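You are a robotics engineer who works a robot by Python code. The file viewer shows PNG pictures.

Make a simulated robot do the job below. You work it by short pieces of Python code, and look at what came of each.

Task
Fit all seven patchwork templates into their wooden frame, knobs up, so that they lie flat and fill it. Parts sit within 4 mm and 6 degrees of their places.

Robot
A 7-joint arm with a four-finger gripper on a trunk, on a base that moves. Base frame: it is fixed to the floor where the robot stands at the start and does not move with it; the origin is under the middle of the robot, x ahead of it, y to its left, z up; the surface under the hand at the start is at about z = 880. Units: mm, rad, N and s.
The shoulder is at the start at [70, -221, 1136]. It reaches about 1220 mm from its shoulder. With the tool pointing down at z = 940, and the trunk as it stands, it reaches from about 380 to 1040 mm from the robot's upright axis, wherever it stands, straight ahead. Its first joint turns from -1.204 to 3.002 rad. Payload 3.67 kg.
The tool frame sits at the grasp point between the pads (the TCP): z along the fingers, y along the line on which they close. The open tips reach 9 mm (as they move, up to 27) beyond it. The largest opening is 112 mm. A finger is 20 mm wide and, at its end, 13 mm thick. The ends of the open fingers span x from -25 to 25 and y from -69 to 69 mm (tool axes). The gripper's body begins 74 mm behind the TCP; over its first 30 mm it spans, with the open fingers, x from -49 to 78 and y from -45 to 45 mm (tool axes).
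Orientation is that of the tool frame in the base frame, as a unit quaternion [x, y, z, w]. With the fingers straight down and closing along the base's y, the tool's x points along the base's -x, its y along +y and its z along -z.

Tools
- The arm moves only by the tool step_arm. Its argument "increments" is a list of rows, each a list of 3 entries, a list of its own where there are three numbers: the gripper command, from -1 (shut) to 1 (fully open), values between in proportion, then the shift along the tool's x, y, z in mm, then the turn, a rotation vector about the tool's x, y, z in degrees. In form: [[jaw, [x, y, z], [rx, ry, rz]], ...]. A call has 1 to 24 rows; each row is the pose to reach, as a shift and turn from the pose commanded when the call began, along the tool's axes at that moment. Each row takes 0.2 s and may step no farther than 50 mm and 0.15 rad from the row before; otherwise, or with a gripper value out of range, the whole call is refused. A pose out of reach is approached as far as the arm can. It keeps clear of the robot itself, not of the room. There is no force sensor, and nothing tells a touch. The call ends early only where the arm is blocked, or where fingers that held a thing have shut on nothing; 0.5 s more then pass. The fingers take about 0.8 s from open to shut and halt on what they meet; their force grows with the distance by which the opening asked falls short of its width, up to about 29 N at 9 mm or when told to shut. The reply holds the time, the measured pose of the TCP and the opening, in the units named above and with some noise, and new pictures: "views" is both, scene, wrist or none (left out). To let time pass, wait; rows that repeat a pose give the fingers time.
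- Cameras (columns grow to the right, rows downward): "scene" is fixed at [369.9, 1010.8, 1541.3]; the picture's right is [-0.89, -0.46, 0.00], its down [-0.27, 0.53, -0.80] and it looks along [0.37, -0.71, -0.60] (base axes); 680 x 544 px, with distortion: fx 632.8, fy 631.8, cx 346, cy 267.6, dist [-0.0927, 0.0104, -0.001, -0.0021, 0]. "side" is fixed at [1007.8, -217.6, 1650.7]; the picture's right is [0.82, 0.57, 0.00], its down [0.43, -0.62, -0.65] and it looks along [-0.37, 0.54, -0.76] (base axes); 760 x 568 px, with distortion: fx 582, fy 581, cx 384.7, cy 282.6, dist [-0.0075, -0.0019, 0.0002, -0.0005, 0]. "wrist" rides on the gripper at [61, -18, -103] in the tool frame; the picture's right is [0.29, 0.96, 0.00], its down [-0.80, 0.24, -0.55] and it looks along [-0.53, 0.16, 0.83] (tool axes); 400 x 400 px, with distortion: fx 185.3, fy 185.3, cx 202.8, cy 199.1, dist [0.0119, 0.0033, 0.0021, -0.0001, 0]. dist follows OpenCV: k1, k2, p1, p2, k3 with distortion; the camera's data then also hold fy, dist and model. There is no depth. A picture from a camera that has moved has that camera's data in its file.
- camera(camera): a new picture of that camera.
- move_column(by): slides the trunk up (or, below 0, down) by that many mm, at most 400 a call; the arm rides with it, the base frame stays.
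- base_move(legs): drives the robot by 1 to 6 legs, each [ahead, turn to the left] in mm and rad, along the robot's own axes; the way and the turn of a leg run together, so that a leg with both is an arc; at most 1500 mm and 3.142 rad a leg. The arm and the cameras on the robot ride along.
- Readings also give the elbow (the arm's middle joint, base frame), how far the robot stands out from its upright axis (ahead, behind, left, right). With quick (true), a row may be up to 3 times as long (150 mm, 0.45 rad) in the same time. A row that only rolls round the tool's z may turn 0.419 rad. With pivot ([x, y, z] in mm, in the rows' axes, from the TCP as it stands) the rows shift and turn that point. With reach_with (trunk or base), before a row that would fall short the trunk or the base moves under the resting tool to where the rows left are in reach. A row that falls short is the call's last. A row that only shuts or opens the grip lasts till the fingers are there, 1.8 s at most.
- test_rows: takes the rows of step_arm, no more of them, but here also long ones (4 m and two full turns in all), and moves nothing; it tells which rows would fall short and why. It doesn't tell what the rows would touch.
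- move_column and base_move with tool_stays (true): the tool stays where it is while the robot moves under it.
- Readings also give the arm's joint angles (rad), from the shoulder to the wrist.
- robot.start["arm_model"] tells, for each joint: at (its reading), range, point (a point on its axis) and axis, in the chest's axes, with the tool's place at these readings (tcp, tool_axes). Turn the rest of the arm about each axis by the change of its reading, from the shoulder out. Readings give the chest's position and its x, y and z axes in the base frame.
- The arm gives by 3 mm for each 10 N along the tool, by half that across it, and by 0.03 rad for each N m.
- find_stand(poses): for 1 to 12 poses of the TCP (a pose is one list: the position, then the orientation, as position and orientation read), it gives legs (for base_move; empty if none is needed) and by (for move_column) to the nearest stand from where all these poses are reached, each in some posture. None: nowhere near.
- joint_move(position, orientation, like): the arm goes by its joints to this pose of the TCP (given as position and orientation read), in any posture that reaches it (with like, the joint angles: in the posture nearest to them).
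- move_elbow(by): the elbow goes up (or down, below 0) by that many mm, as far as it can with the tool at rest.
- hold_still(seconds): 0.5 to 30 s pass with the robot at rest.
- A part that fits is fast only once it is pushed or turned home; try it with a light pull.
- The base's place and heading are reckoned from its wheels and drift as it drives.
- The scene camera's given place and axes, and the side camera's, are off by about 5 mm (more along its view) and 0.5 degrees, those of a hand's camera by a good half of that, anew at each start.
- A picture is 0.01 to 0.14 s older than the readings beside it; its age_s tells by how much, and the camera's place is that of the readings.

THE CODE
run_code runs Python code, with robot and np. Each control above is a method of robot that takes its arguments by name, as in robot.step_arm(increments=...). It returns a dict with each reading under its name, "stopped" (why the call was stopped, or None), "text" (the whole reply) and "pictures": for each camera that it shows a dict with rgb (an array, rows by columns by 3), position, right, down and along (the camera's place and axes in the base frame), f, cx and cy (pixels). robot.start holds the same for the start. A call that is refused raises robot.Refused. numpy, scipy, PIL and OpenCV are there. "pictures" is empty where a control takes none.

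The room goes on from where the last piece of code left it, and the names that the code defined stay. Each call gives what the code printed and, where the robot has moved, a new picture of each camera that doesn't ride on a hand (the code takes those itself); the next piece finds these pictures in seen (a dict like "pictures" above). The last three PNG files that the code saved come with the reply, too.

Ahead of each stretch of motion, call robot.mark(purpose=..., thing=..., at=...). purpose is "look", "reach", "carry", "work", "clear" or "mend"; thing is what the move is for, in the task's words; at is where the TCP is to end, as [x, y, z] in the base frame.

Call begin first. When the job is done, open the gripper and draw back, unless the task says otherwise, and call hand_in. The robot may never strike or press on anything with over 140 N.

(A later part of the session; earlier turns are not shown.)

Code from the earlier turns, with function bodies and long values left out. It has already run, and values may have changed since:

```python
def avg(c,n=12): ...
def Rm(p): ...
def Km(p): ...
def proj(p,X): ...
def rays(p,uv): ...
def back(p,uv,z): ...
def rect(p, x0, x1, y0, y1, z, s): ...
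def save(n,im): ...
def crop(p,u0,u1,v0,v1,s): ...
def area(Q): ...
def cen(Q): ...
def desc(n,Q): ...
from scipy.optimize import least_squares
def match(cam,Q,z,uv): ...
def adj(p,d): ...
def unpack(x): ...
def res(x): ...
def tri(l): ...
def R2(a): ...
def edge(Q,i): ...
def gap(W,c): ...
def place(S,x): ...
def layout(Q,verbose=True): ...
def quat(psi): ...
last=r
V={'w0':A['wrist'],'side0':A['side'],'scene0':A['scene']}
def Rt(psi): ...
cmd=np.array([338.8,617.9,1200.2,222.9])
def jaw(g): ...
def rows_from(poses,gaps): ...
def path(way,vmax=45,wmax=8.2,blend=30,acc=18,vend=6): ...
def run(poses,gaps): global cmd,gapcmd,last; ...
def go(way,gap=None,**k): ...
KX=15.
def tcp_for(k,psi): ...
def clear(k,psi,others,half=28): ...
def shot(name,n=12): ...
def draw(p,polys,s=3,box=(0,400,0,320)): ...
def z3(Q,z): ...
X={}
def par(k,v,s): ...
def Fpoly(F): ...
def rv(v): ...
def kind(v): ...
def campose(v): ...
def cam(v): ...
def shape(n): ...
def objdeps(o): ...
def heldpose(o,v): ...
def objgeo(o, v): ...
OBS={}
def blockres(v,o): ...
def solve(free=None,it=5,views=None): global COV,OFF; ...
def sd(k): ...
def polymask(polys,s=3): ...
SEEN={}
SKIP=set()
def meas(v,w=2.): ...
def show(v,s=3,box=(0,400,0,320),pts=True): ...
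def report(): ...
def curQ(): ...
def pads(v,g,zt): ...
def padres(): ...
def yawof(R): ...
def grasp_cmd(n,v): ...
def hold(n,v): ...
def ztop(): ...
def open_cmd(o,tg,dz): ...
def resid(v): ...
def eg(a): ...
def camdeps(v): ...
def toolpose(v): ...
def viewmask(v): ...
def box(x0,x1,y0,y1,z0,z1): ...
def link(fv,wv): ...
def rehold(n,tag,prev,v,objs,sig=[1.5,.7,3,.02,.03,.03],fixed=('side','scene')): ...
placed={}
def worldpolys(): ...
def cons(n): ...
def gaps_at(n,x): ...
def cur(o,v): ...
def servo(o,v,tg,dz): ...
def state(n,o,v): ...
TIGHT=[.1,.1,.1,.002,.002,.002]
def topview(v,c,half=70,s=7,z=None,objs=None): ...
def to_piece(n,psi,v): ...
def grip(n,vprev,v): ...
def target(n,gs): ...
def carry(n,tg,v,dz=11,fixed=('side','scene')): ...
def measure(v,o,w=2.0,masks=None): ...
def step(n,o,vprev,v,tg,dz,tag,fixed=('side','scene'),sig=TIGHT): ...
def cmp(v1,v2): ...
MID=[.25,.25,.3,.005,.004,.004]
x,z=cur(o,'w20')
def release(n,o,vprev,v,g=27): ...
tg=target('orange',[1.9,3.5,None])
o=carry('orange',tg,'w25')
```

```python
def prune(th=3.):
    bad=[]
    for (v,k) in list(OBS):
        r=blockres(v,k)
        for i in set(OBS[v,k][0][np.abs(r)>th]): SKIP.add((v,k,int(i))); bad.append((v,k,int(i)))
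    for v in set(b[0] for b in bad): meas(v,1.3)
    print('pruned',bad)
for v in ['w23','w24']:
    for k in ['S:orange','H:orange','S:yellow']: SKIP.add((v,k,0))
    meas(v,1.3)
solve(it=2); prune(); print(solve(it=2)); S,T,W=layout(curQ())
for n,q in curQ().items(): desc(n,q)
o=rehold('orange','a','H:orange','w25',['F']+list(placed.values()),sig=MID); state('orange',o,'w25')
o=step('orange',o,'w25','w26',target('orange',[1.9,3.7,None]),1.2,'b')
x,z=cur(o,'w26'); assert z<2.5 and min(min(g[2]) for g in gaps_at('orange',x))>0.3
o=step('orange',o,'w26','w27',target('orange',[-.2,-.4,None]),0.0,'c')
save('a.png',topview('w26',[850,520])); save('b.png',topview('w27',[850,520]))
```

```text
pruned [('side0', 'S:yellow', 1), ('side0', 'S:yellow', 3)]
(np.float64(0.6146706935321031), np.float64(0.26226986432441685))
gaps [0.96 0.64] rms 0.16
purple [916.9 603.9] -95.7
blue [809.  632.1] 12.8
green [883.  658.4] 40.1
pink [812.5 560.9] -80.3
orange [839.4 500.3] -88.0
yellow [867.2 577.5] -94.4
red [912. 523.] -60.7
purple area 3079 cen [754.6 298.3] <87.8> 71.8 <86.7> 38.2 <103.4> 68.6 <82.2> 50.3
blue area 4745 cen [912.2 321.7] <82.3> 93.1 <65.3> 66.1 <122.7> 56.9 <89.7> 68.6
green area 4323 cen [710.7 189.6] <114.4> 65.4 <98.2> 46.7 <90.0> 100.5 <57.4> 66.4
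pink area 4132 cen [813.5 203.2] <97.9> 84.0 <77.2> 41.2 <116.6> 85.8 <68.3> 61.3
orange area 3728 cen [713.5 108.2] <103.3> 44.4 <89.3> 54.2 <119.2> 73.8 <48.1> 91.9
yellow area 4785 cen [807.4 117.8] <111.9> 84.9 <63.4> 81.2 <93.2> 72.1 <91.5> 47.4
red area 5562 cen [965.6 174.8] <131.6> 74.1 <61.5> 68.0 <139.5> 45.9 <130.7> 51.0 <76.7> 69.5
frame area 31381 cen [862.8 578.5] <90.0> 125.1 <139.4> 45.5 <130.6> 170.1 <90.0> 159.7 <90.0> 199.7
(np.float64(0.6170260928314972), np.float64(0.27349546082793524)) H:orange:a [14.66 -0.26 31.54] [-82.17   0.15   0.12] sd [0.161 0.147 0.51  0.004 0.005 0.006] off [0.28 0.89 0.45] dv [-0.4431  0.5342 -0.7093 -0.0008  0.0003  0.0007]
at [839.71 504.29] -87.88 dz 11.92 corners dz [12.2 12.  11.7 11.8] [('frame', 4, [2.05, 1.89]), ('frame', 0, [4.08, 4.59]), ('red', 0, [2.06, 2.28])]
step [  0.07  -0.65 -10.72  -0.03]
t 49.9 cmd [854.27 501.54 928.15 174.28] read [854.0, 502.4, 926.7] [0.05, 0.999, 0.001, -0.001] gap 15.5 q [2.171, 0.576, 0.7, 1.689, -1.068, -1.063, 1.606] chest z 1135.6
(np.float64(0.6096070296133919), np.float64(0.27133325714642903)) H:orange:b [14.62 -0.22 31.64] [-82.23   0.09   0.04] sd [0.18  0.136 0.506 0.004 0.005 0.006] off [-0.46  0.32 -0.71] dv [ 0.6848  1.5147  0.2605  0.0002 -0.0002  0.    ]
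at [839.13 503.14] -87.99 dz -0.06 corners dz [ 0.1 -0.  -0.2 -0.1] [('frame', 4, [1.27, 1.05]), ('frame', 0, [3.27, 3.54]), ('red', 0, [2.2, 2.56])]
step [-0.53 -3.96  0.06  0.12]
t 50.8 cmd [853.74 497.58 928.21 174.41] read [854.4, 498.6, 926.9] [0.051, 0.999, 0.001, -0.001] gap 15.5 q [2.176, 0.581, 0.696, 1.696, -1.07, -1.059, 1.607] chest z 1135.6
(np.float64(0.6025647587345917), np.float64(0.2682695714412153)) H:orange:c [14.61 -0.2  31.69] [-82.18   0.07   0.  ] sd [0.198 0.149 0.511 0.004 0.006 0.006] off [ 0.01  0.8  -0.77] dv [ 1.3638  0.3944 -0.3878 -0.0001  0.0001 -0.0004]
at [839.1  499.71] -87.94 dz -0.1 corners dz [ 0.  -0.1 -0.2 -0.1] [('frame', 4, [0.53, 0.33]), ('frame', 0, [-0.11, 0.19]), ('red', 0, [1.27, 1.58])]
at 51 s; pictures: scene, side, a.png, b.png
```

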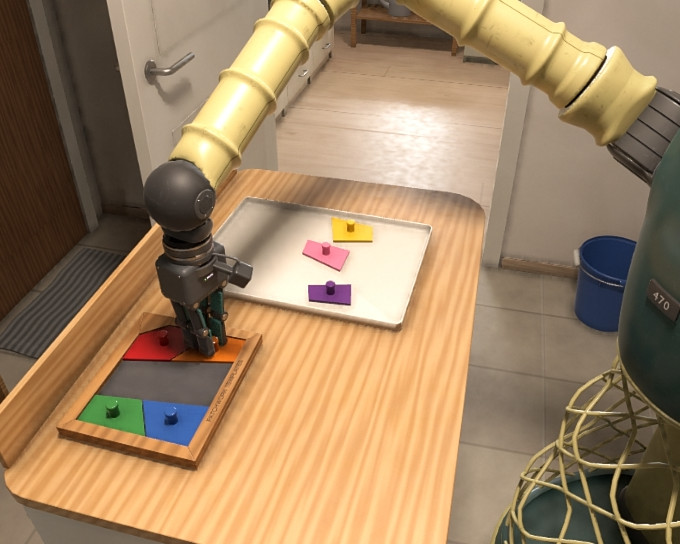

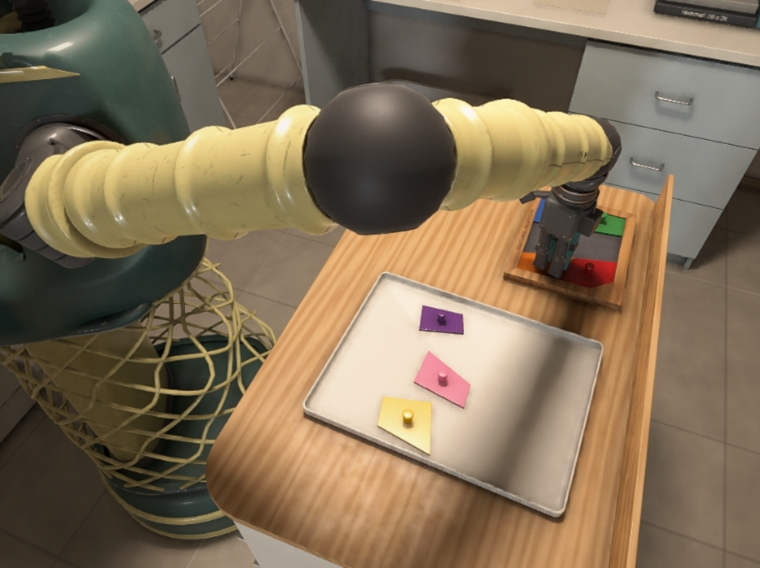

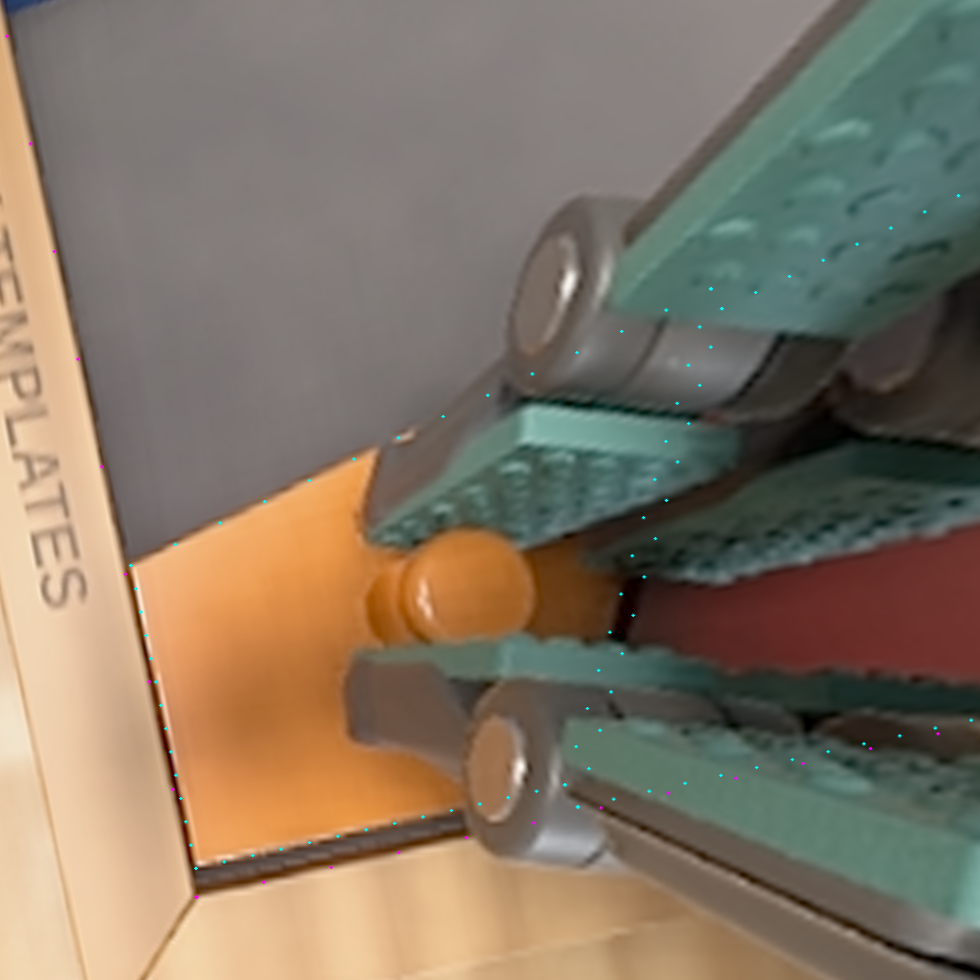

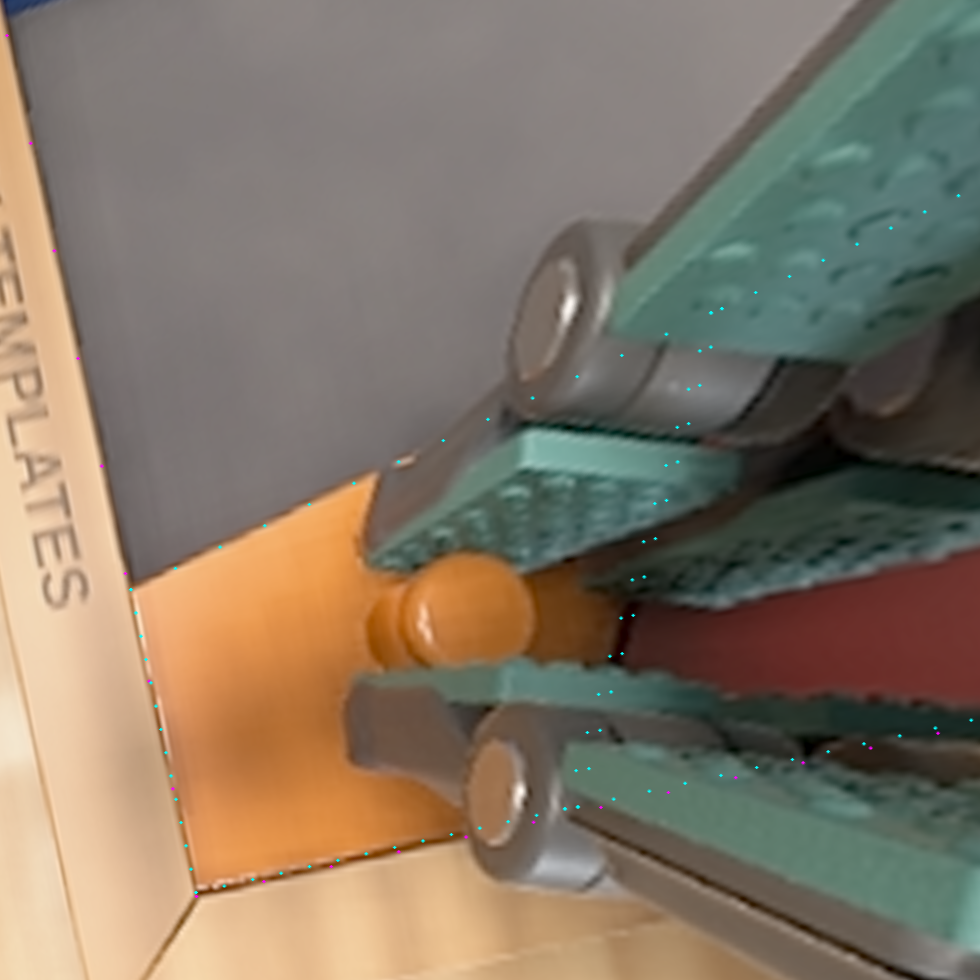

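```python
release('orange',o,'w27','w28')
save('a.png',topview('w28',[850,520]))
to_piece('purple',200,'w29'); print(last['elbow']); resid('w29')
save('b.png',show('w29'))
```

```text
t 51.4 cmd [853.74 497.58 928.21 174.41] read [852.6, 498.4, 926.6] [0.047, 0.999, 0.002, -0.001] gap 27.4 q [2.178, 0.583, 0.695, 1.7, -1.072, -1.059, 1.602] chest z 1135.6
released orange [839.109 499.685  -1.535] [('frame', 4, [0.56, 0.35]), ('frame', 0, [-0.14, 0.17]), ('red', 0, [1.23, 1.54])]
t 53.5 cmd [768.64 303.38 948.   200.  ] read [768.8, 305.9, 947.8] [-0.175, 0.985, 0.0, 0.0] gap 26.9 q [2.433, 0.951, 0.592, 2.18, -1.293, -1.145, 1.332] chest z 1135.6
(np.float64(0.6067734917733607), np.float64(0.2717693238841978))
knob in tool [14.27 -0.99 60.48] off [-1.13  0.6   0.21]
[782.7, -137.9, 1356.2]
S:purple [0 0 1 1 2 2 3 3] [0 0 0 0 0 0 1 1] [ 0.07  0.14  0.    0.03 -0.04  0.2   0.14  0.09]
S:pink [0 0 1 1 2 2 3 3] [0 0 0 0 1 1 1 1] [-0.26  0.01 -0.01 -0.08 -0.1  -0.02 -0.11 -0.12]
S:yellow [2 2] [1 1] [-0.05 -0.01]
at 54 s; pictures: scene, side, a.png, b.png
```

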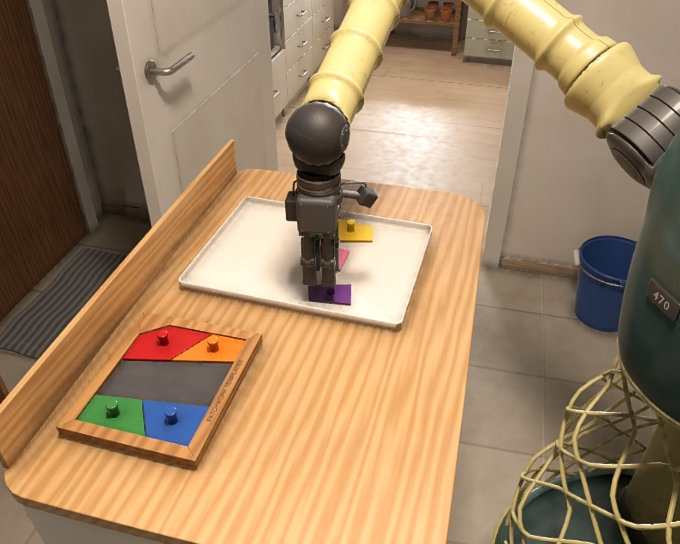

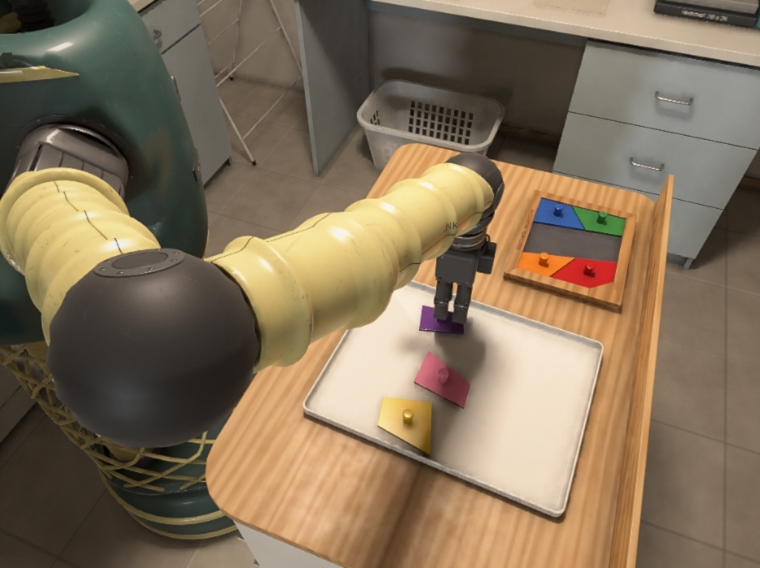

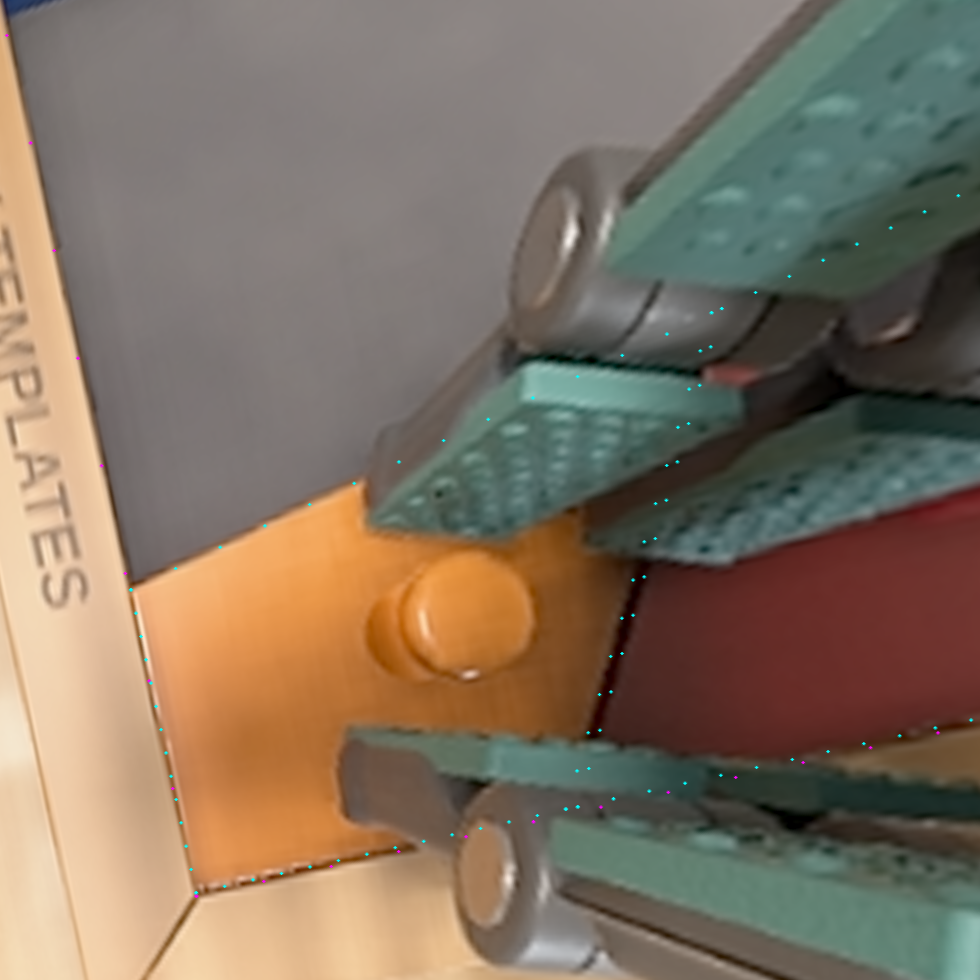

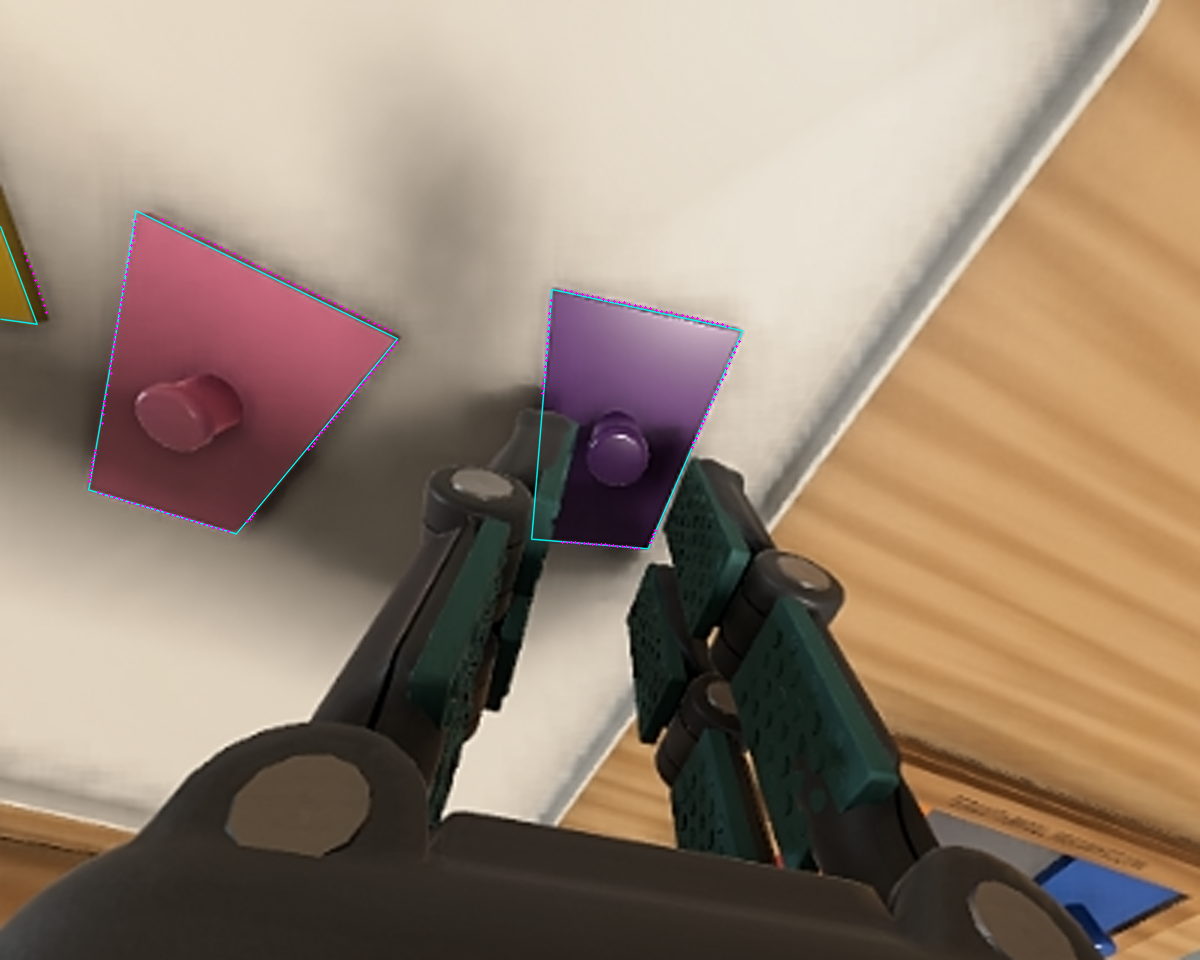

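```python
for c in ['scene','side']:
    V[c+'29']=avg(c,4); SEEN[c+'29']=['F']+list(placed.values()); meas(c+'29',1.5); resid(c+'29')
def grasp_cmd(n,v):
    R,t=toolpose(v); k=np.r_[cen(curQ()[n]),X['zp'][0]]
    return np.r_[V[v]['cmd'][:3]+(k-R@[KX,0,33.3]-t),V[v]['cmd'][3]]
def target_eq(n,gf):
    S_,T_,_=layout(curQ(),False); w=worldpolys(); cs=cons(n)
    def r(x):
        w[n]=place(shape(n),x); return np.concatenate([gap(w,c)-(gf if c[2]=='frame' else x[3]) for c in cs])
    return least_squares(r,np.r_[T_[n],1]).x[:3]
grip('purple','w29','w30')
tg=target_eq('purple',7); print(gaps_at('purple',tg))
c=open_cmd('H:purple',tg,0); print(robot.test_rows(increments=rows_from([cmd+[0,0,60,0],c+[0,0,55,0],c],[7]*3))['text'])
o=carry('purple',tg,'w31',dz=9,fixed=('scene',)); print(last['elbow'])
for v in ['w31','scene31']: resid(v)
save('a.png',show('w31'))
save('b.png',cmp('w30','w31'))
save('c.png',show('scene31',5,(55,270,280,470)))
```

```text
F [0 0 1 1 2 2 2 2 4 4] [0 0 0 0 0 0 1 1 0 0] [ 0.42  0.39  0.17  0.21  0.08 -0.01  0.3   0.59  0.06 -0.06]
P:green [0 0] [0. 0.] [-0.    0.02]
P:blue [0 0] [0. 0.] [ 0.   -0.02]
P:red [4 4] [0.95 0.95] [0.05 0.08]
P:orange [3 3] [0.95 0.95] [0.22 0.25]
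F [2 2 4 4] [0 0 0 0] [-0.02  0.07 -0.06 -0.06]
P:green [0 0] [0.95 0.95] [0.2  0.27]
P:blue [0 0] [0.95 0.95] [0.27 0.25]
P:red [4 4] [0. 0.] [0.05 0.14]
P:orange [3 3] [0. 0.] [0.1  0.13]
t 55.0 cmd [769.69 302.71 920.82 200.  ] read [770.1, 305.5, 919.5] [-0.175, 0.985, 0.0, -0.001] gap 15.5 q [2.398, 0.941, 0.565, 2.18, -1.33, -1.1, 1.342] chest z 1135.6
(np.float64(0.6139230108101197), np.float64(0.27796395070830054)) H:purple [15.6   0.35 33.28] [-19.99  -0.02  -0.18] off [-0.28  0.02  0.04]
[('red', 4, [1.46, 1.66]), ('frame', 2, [7.1, 6.9]), ('green', 0, [1.5, 1.62])]
every row is in reach
t 58.7 cmd [914.31 586.   938.1  104.38] read [913.6, 588.0, 937.6] [0.614, 0.789, 0.001, 0.002] gap 15.5 q [2.129, 0.361, 0.593, 1.372, -0.812, -1.059, 2.608] chest z 1135.4
(np.float64(0.6250982005174761), np.float64(0.2873690463315416)) H:purple:a [16.5   0.   31.54] [-20.49  -3.02  -0.67] sd [0.169 0.165 0.56  0.006 0.018 0.008] off [-0.86  1.36 -0.68] dv [ 0.0253  0.0992 -0.0259  0.0009 -0.0004  0.0011]
at [909.51 603.29] -96.15 dz 10.02 corners dz [10.9 11.4  9.5  8.3] [('red', 4, [4.14, 3.99]), ('frame', 2, [8.18, 7.38]), ('green', 0, [-0.66, -1.0])]
[766.1, 181.5, 1370.6]
F [0 0 2 2 2 2 3 3 4 4] [0 0 0 0 1 1 0 0 0 0] [ 0.07 -0.07 -0.01  0.06  0.68  0.84  0.03 -0.1  -0.02  0.06]
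P:blue [0 0] [0. 0.] [ 0.09 -0.31]
P:orange [3 3] [0.95 0.95] [-0.14 -0.11]
H:purple:a [0 0 1 1 2 2 3 3] [0.   0.   0.   0.   0.   0.   0.95 0.95] [-0.08  0.08 -0.02  0.02  0.01 -0.05  0.06 -0.06]
F [0 0 2 2 4 4] [0 0 0 0 0 0] [ 0.39  0.36  0.07  0.11  0.06 -0.06]
P:blue [0 0] [0. 0.] [0.   0.02]
P:red [4 4] [0.95 0.95] [0.13 0.15]
P:orange [3 3] [0.95 0.95] [0.17 0.22]
H:purple:a [0 0] [0.95 0.95] [-0.72  0.  ]
at 59 s; pictures: scene, side, a.png, b.png, c.png
```

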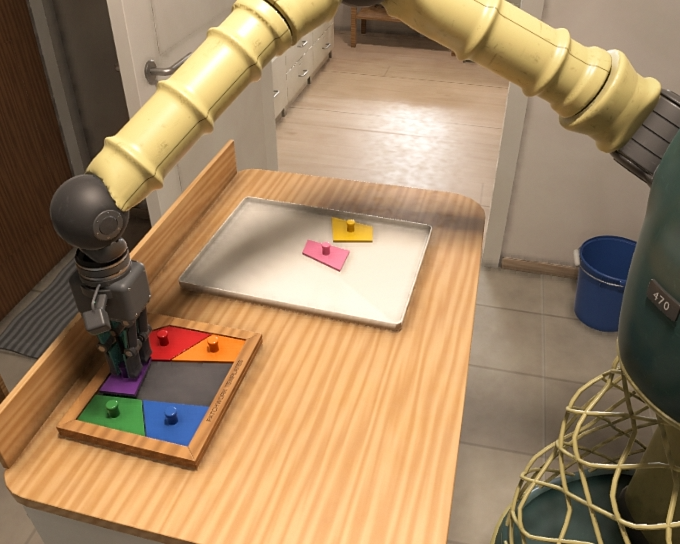

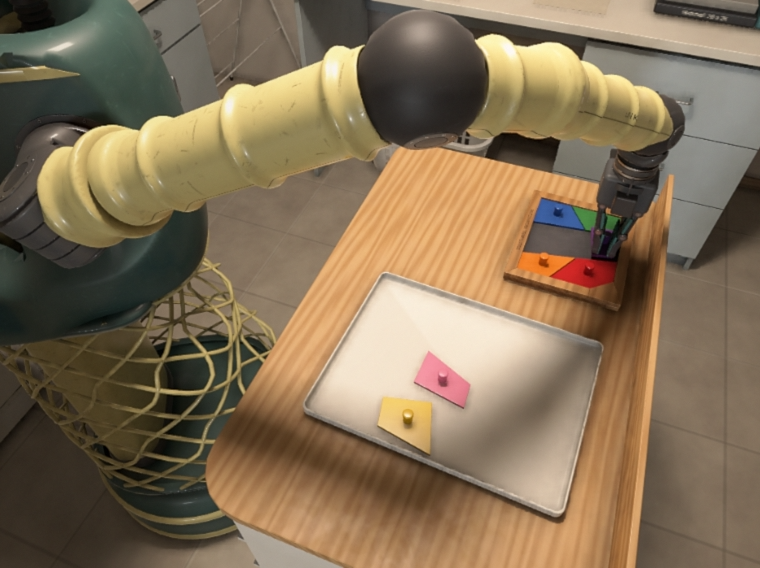

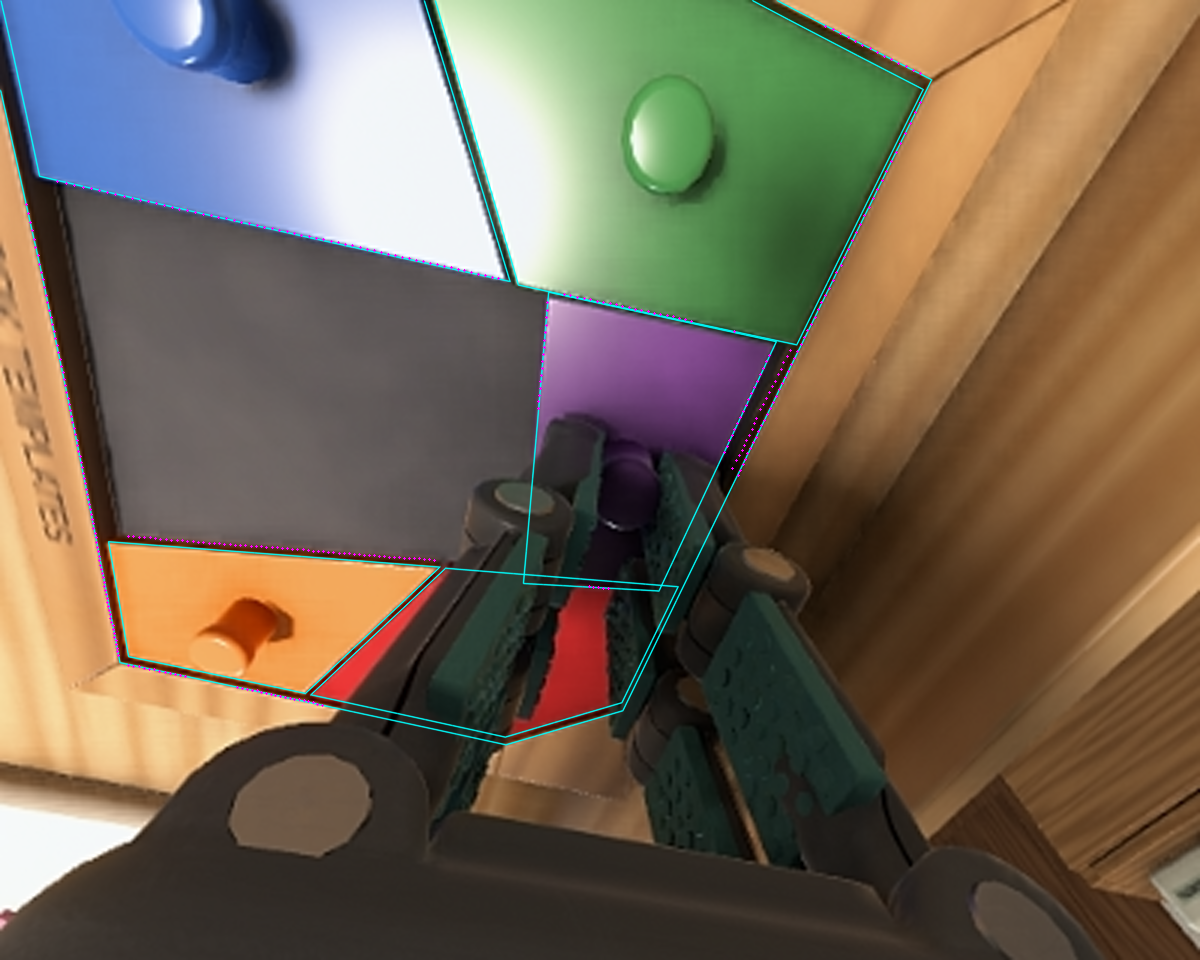

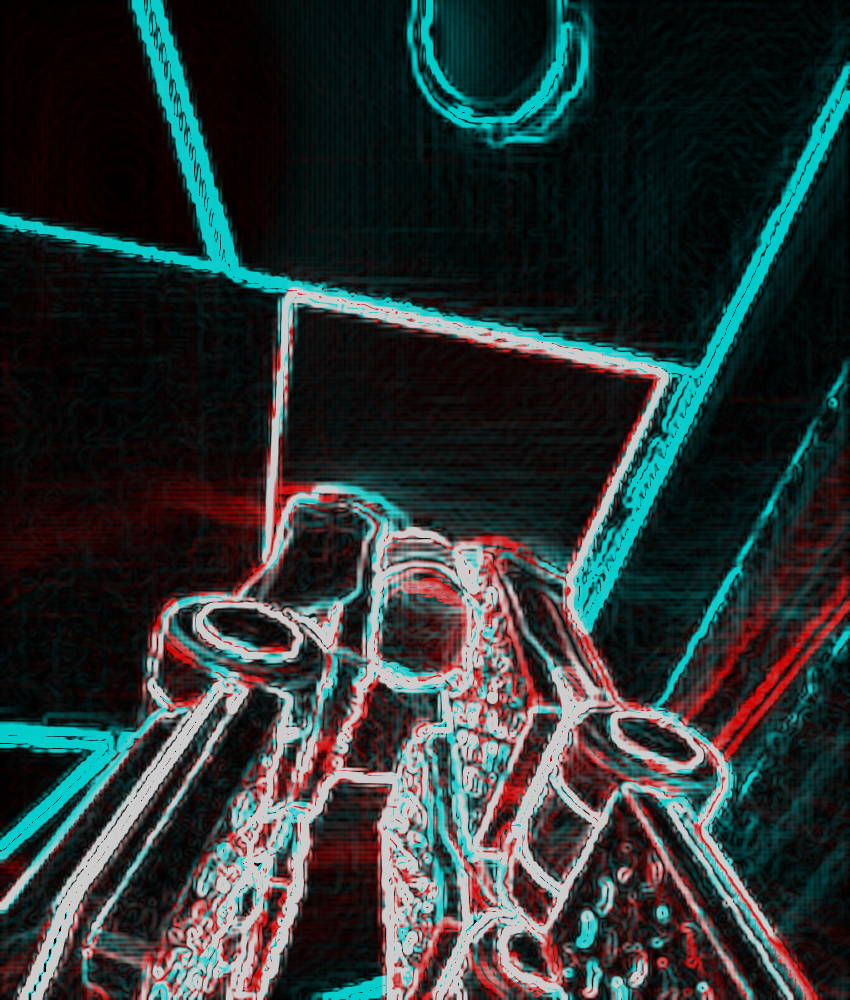

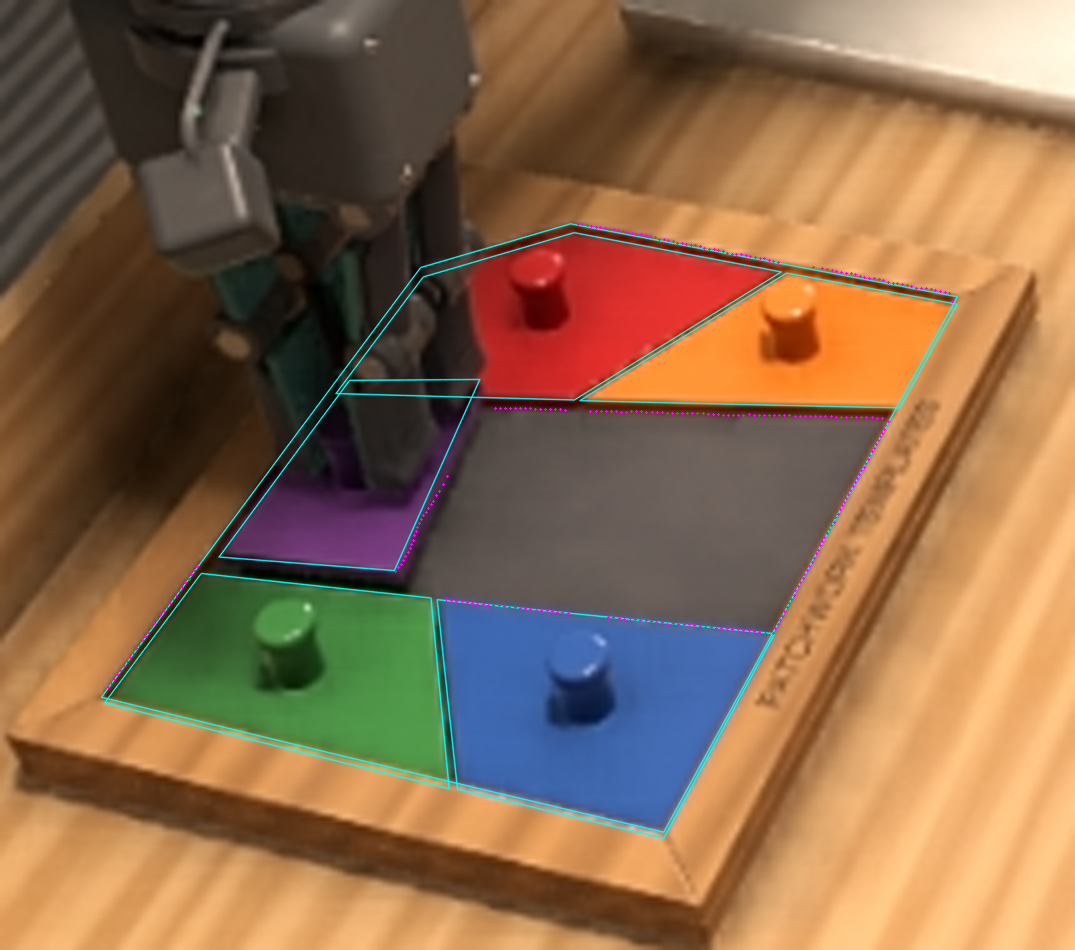

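```python
for v in ['scene23','scene25','scene26','scene27','scene29','scene31','scene32','scene33','scene34']:
    SKIP.add((v,'F',0)); SKIP.add((v,'F',1))
    if v in SEEN: meas(v,1.3)
SKIP.add(('w31','H:purple:a',3)); SKIP.add(('scene31','H:purple:a',0))
o=rehold('purple','a','H:purple','w31',['F']+list(placed.values()),sig=TIGHT,fixed=('scene',)); state('purple',o,'w31'); resid('w31'); resid('w30')
o=step('purple',o,'w31','w32',target_eq('purple',7),1.0,'b',fixed=())
resid('w32')
save('a.png',topview('w32',[900,610])); save('b.png',cmp('w31','w32'))
```

```text
(np.float64(0.5885952194152958), np.float64(0.2706694307047598)) H:purple:a [15.33 -0.02 33.23] [-20.48   0.    -0.19] sd [0.302 0.199 0.524 0.008 0.007 0.005] off [-0.86  1.35 -0.69] dv [ 0.019   0.0909 -0.0428  0.001  -0.0005  0.0011]
at [909.78 602.15] -96.17 dz 8.31 corners dz [8.  8.5 8.6 8.2] [('red', 4, [2.99, 2.82]), ('frame', 2, [8.19, 7.34]), ('green', 0, [0.5, 0.12])]
F [0 0 2 2 2 2 3 3 4 4] [0 0 0 0 1 1 0 0 0 0] [ 0.07 -0.07 -0.02  0.05  0.66  0.8   0.03 -0.1  -0.02  0.06]
P:blue [0 0] [0. 0.] [ 0.08 -0.33]
P:orange [3 3] [0.95 0.95] [-0.14 -0.12]
H:purple:a [0 0 1 1 2 2] [0. 0. 0. 0. 0. 0.] [-0.06  0.09  0.01 -0.01  0.08 -0.06]
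S:pink [0 0 1 1 2 2 3 3] [0 0 0 0 1 1 1 1] [ 0.08 -0.17  0.05 -0.01 -0.13  0.02  0.   -0.01]
step [ 1.16 -0.93 -7.31  0.55]
t 60.0 cmd [915.47 585.07 930.8  104.93] read [915.9, 586.9, 929.3] [0.611, 0.792, 0.001, 0.002] gap 15.5 q [2.114, 0.372, 0.606, 1.37, -0.831, -1.059, 2.604] chest z 1135.1
(np.float64(0.5877425408172074), np.float64(0.28346149905031176)) H:purple:b [15.05  0.04 33.38] [-20.4   -0.04  -0.07] sd [0.163 0.148 0.503 0.005 0.008 0.005] off [ 0.11  0.77 -1.12] dv [ 0.382  -0.3842  0.4283  0.0006 -0.0006  0.0011]
at [911.92 600.4 ] -95.61 dz 0.45 corners dz [0.3 0.5 0.6 0.5] [('red', 4, [0.25, 0.46]), ('frame', 2, [6.15, 5.99]), ('green', 0, [2.64, 2.83])]
F [0 0 2 2 2 2 3 3 4 4 4 4] [0 0 0 0 1 1 0 0 0 0 1 1] [ 0.03 -0.06 -0.09  0.11  0.78  0.8  -0.04 -0.06 -0.01  0.06  0.05  0.01]
P:green [0 0] [0. 0.] [-0.07 -0.02]
P:blue [0 0] [0. 0.] [ 0.13 -0.15]
P:orange [3 3] [0.95 0.95] [-0.16 -0.08]
H:purple:b [0 0 2 2 3 3] [0.   0.   0.   0.   0.95 0.95] [-0.11  0.13  0.04 -0.03  0.08 -0.18]
at 60 s; pictures: scene, side, a.png, b.png
```

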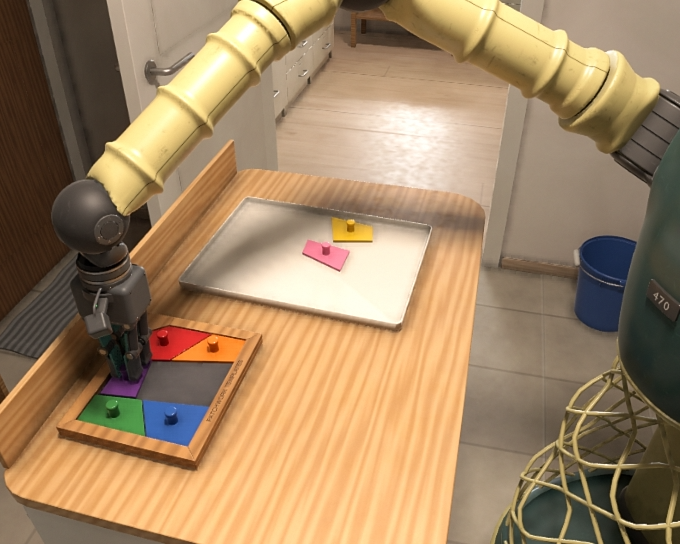

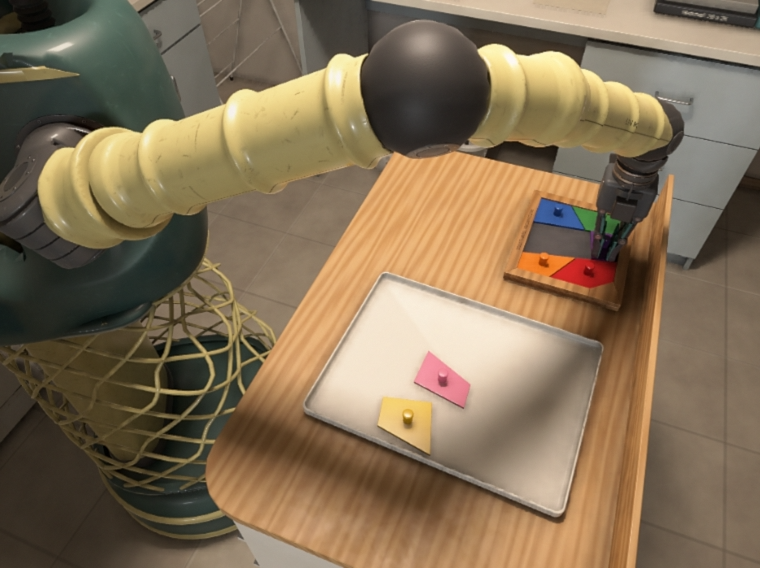

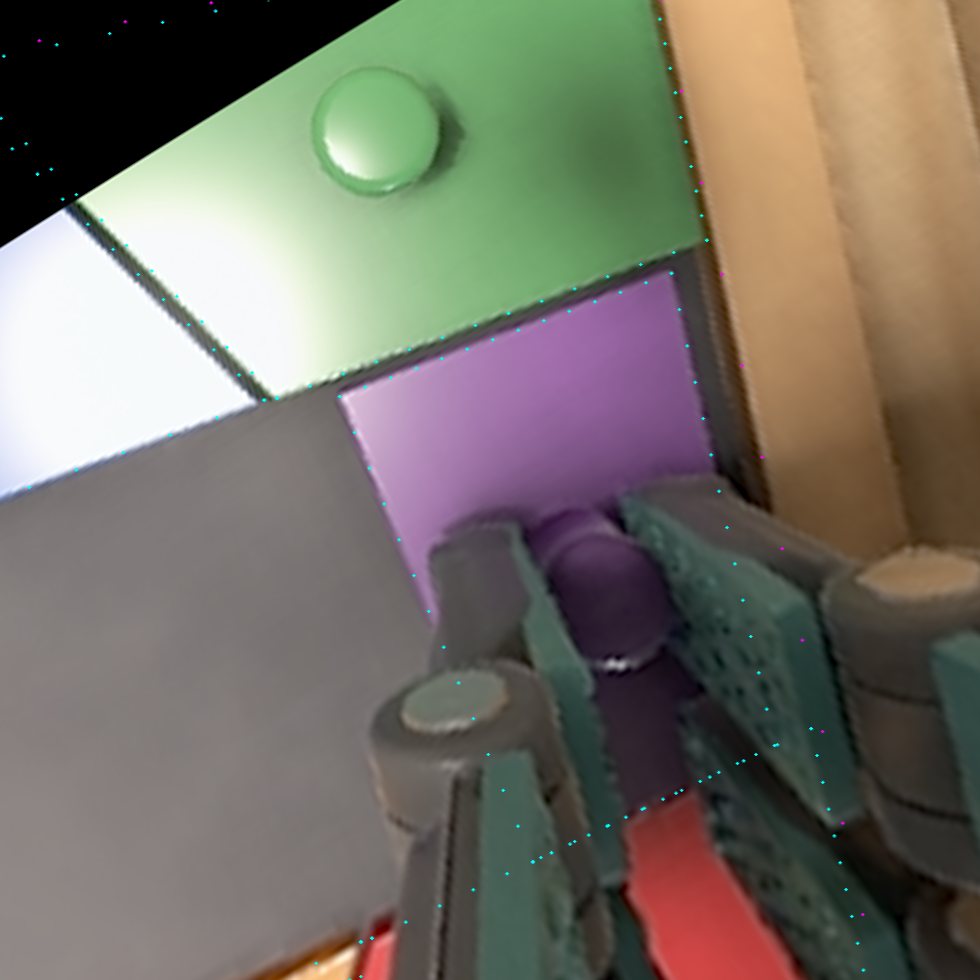

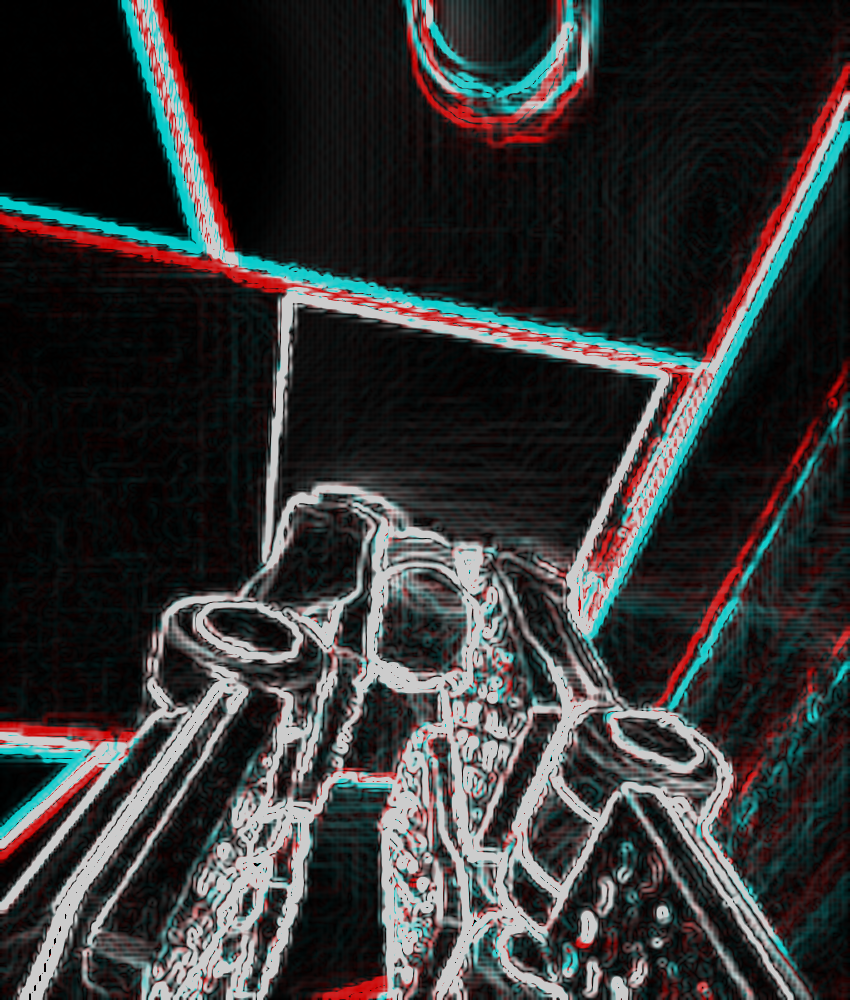

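```python
o=step('purple',o,'w32','w33',target_eq('purple',-.3),0.1,'c',fixed=())
resid('w33')
save('a.png',topview('w33',[900,610]))
```

```text
step [ 5.7   3.69 -0.35 -0.05]
t 60.6 cmd [921.17 588.76 930.45 104.88] read [921.7, 588.7, 930.2] [0.611, 0.792, 0.0, 0.002] gap 15.5 q [2.105, 0.368, 0.607, 1.347, -0.824, -1.068, 2.59] chest z 1135.1
(np.float64(0.5871671662437781), np.float64(0.291226979953256)) H:purple:c [14.99  0.05 33.39] [-20.43  -0.07  -0.07] sd [0.155 0.143 0.511 0.004 0.008 0.005] off [ 0.17 -0.96 -1.42] dv [ 0.8456 -0.1209 -0.9328 -0.0003 -0.0004  0.0017]
at [917.65 602.24] -95.72 dz -0.26 corners dz [-0.4 -0.1 -0.1 -0.4] [('red', 4, [-0.54, -0.39]), ('frame', 2, [0.2, -0.08]), ('green', 0, [2.9, 3.06])]
F [0 0 2 2 4 4] [0 0 0 0 0 0] [-0.05 -0.09 -0.02  0.06 -0.05  0.15]
P:green [0 0] [0. 0.] [-0.03  0.05]
P:blue [0 0] [0. 0.] [ 0.11 -0.09]
P:orange [3 3] [0.95 0.95] [-0.1   0.01]
H:purple:c [0 0 3 3] [0.   0.   0.95 0.95] [-0.11  0.1   0.06 -0.13]
at 61 s; pictures: scene, side, a.png
```

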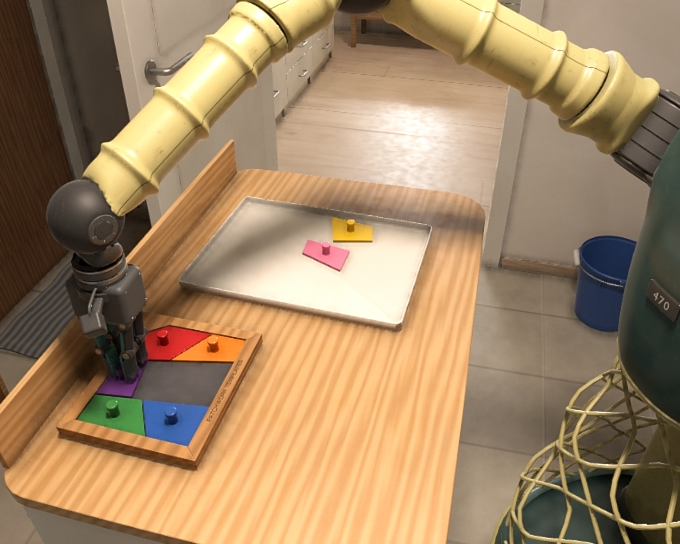

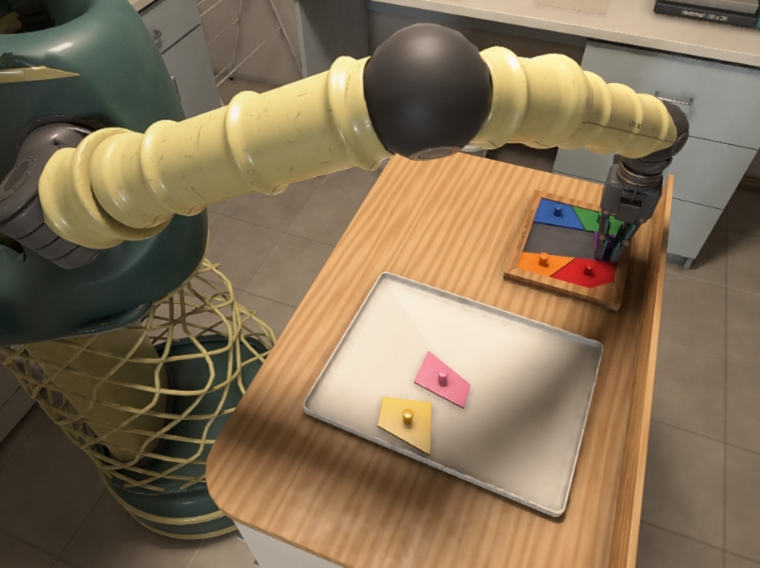

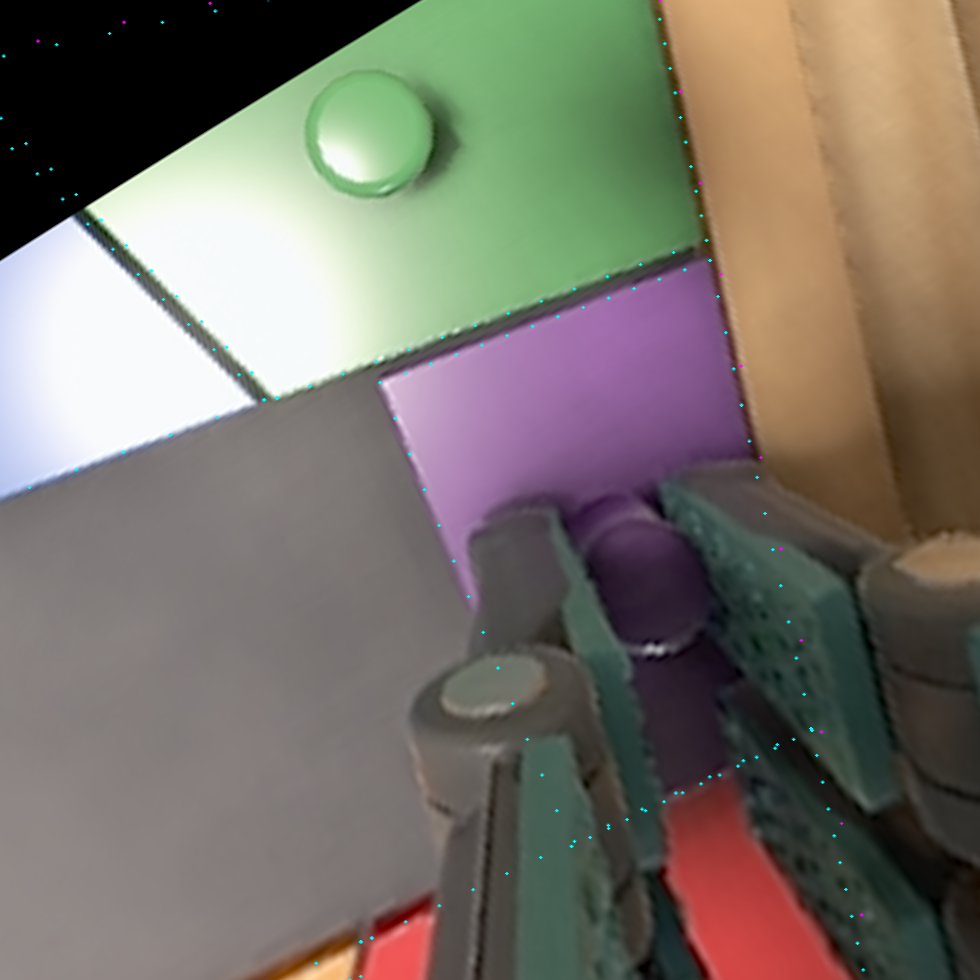

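```python
release('purple',o,'w33','w34')
save('a.png',topview('w34',[900,610]))
to_piece('pink',198,'w35'); print(last['elbow']); resid('w35')
save('b.png',show('w35'))
```

```text
t 61.1 cmd [921.17 588.76 930.45 104.88] read [922.2, 588.7, 929.7] [0.611, 0.791, 0.001, 0.002] gap 26.6 q [2.105, 0.368, 0.606, 1.347, -0.824, -1.068, 2.59] chest z 1135.1
released purple [917.621 602.406  -1.672] [('red', 4, [-0.36, -0.25]), ('frame', 2, [0.2, -0.15]), ('green', 0, [2.72, 2.87])]
t 64.7 cmd [827.81 207.72 948.   198.  ] read [828.7, 209.8, 945.9] [-0.158, 0.987, 0.002, -0.003] gap 26.6 q [2.597, 1.189, 0.445, 2.162, -1.363, -1.283, 1.178] chest z 1136.8
(np.float64(0.5985229274198904), np.float64(0.2889826786634309))
knob in tool [14.85 -0.57 59.63] off [-0.1   0.4  -0.71]
[758.0, -249.9, 1298.7]
S:pink [0 0 1 1 2 2 3 3] [1 1 0 0 0 0 1 1] [ 0.58  0.11  0.2  -0.04  0.15  0.05  0.08  0.13]
S:yellow [0 0 1 1 2 2] [0 0 0 0 1 1] [-0.09 -0.12  0.01  0.07 -0.11 -0.05]
at 65 s; pictures: scene, side, a.png, b.png
```

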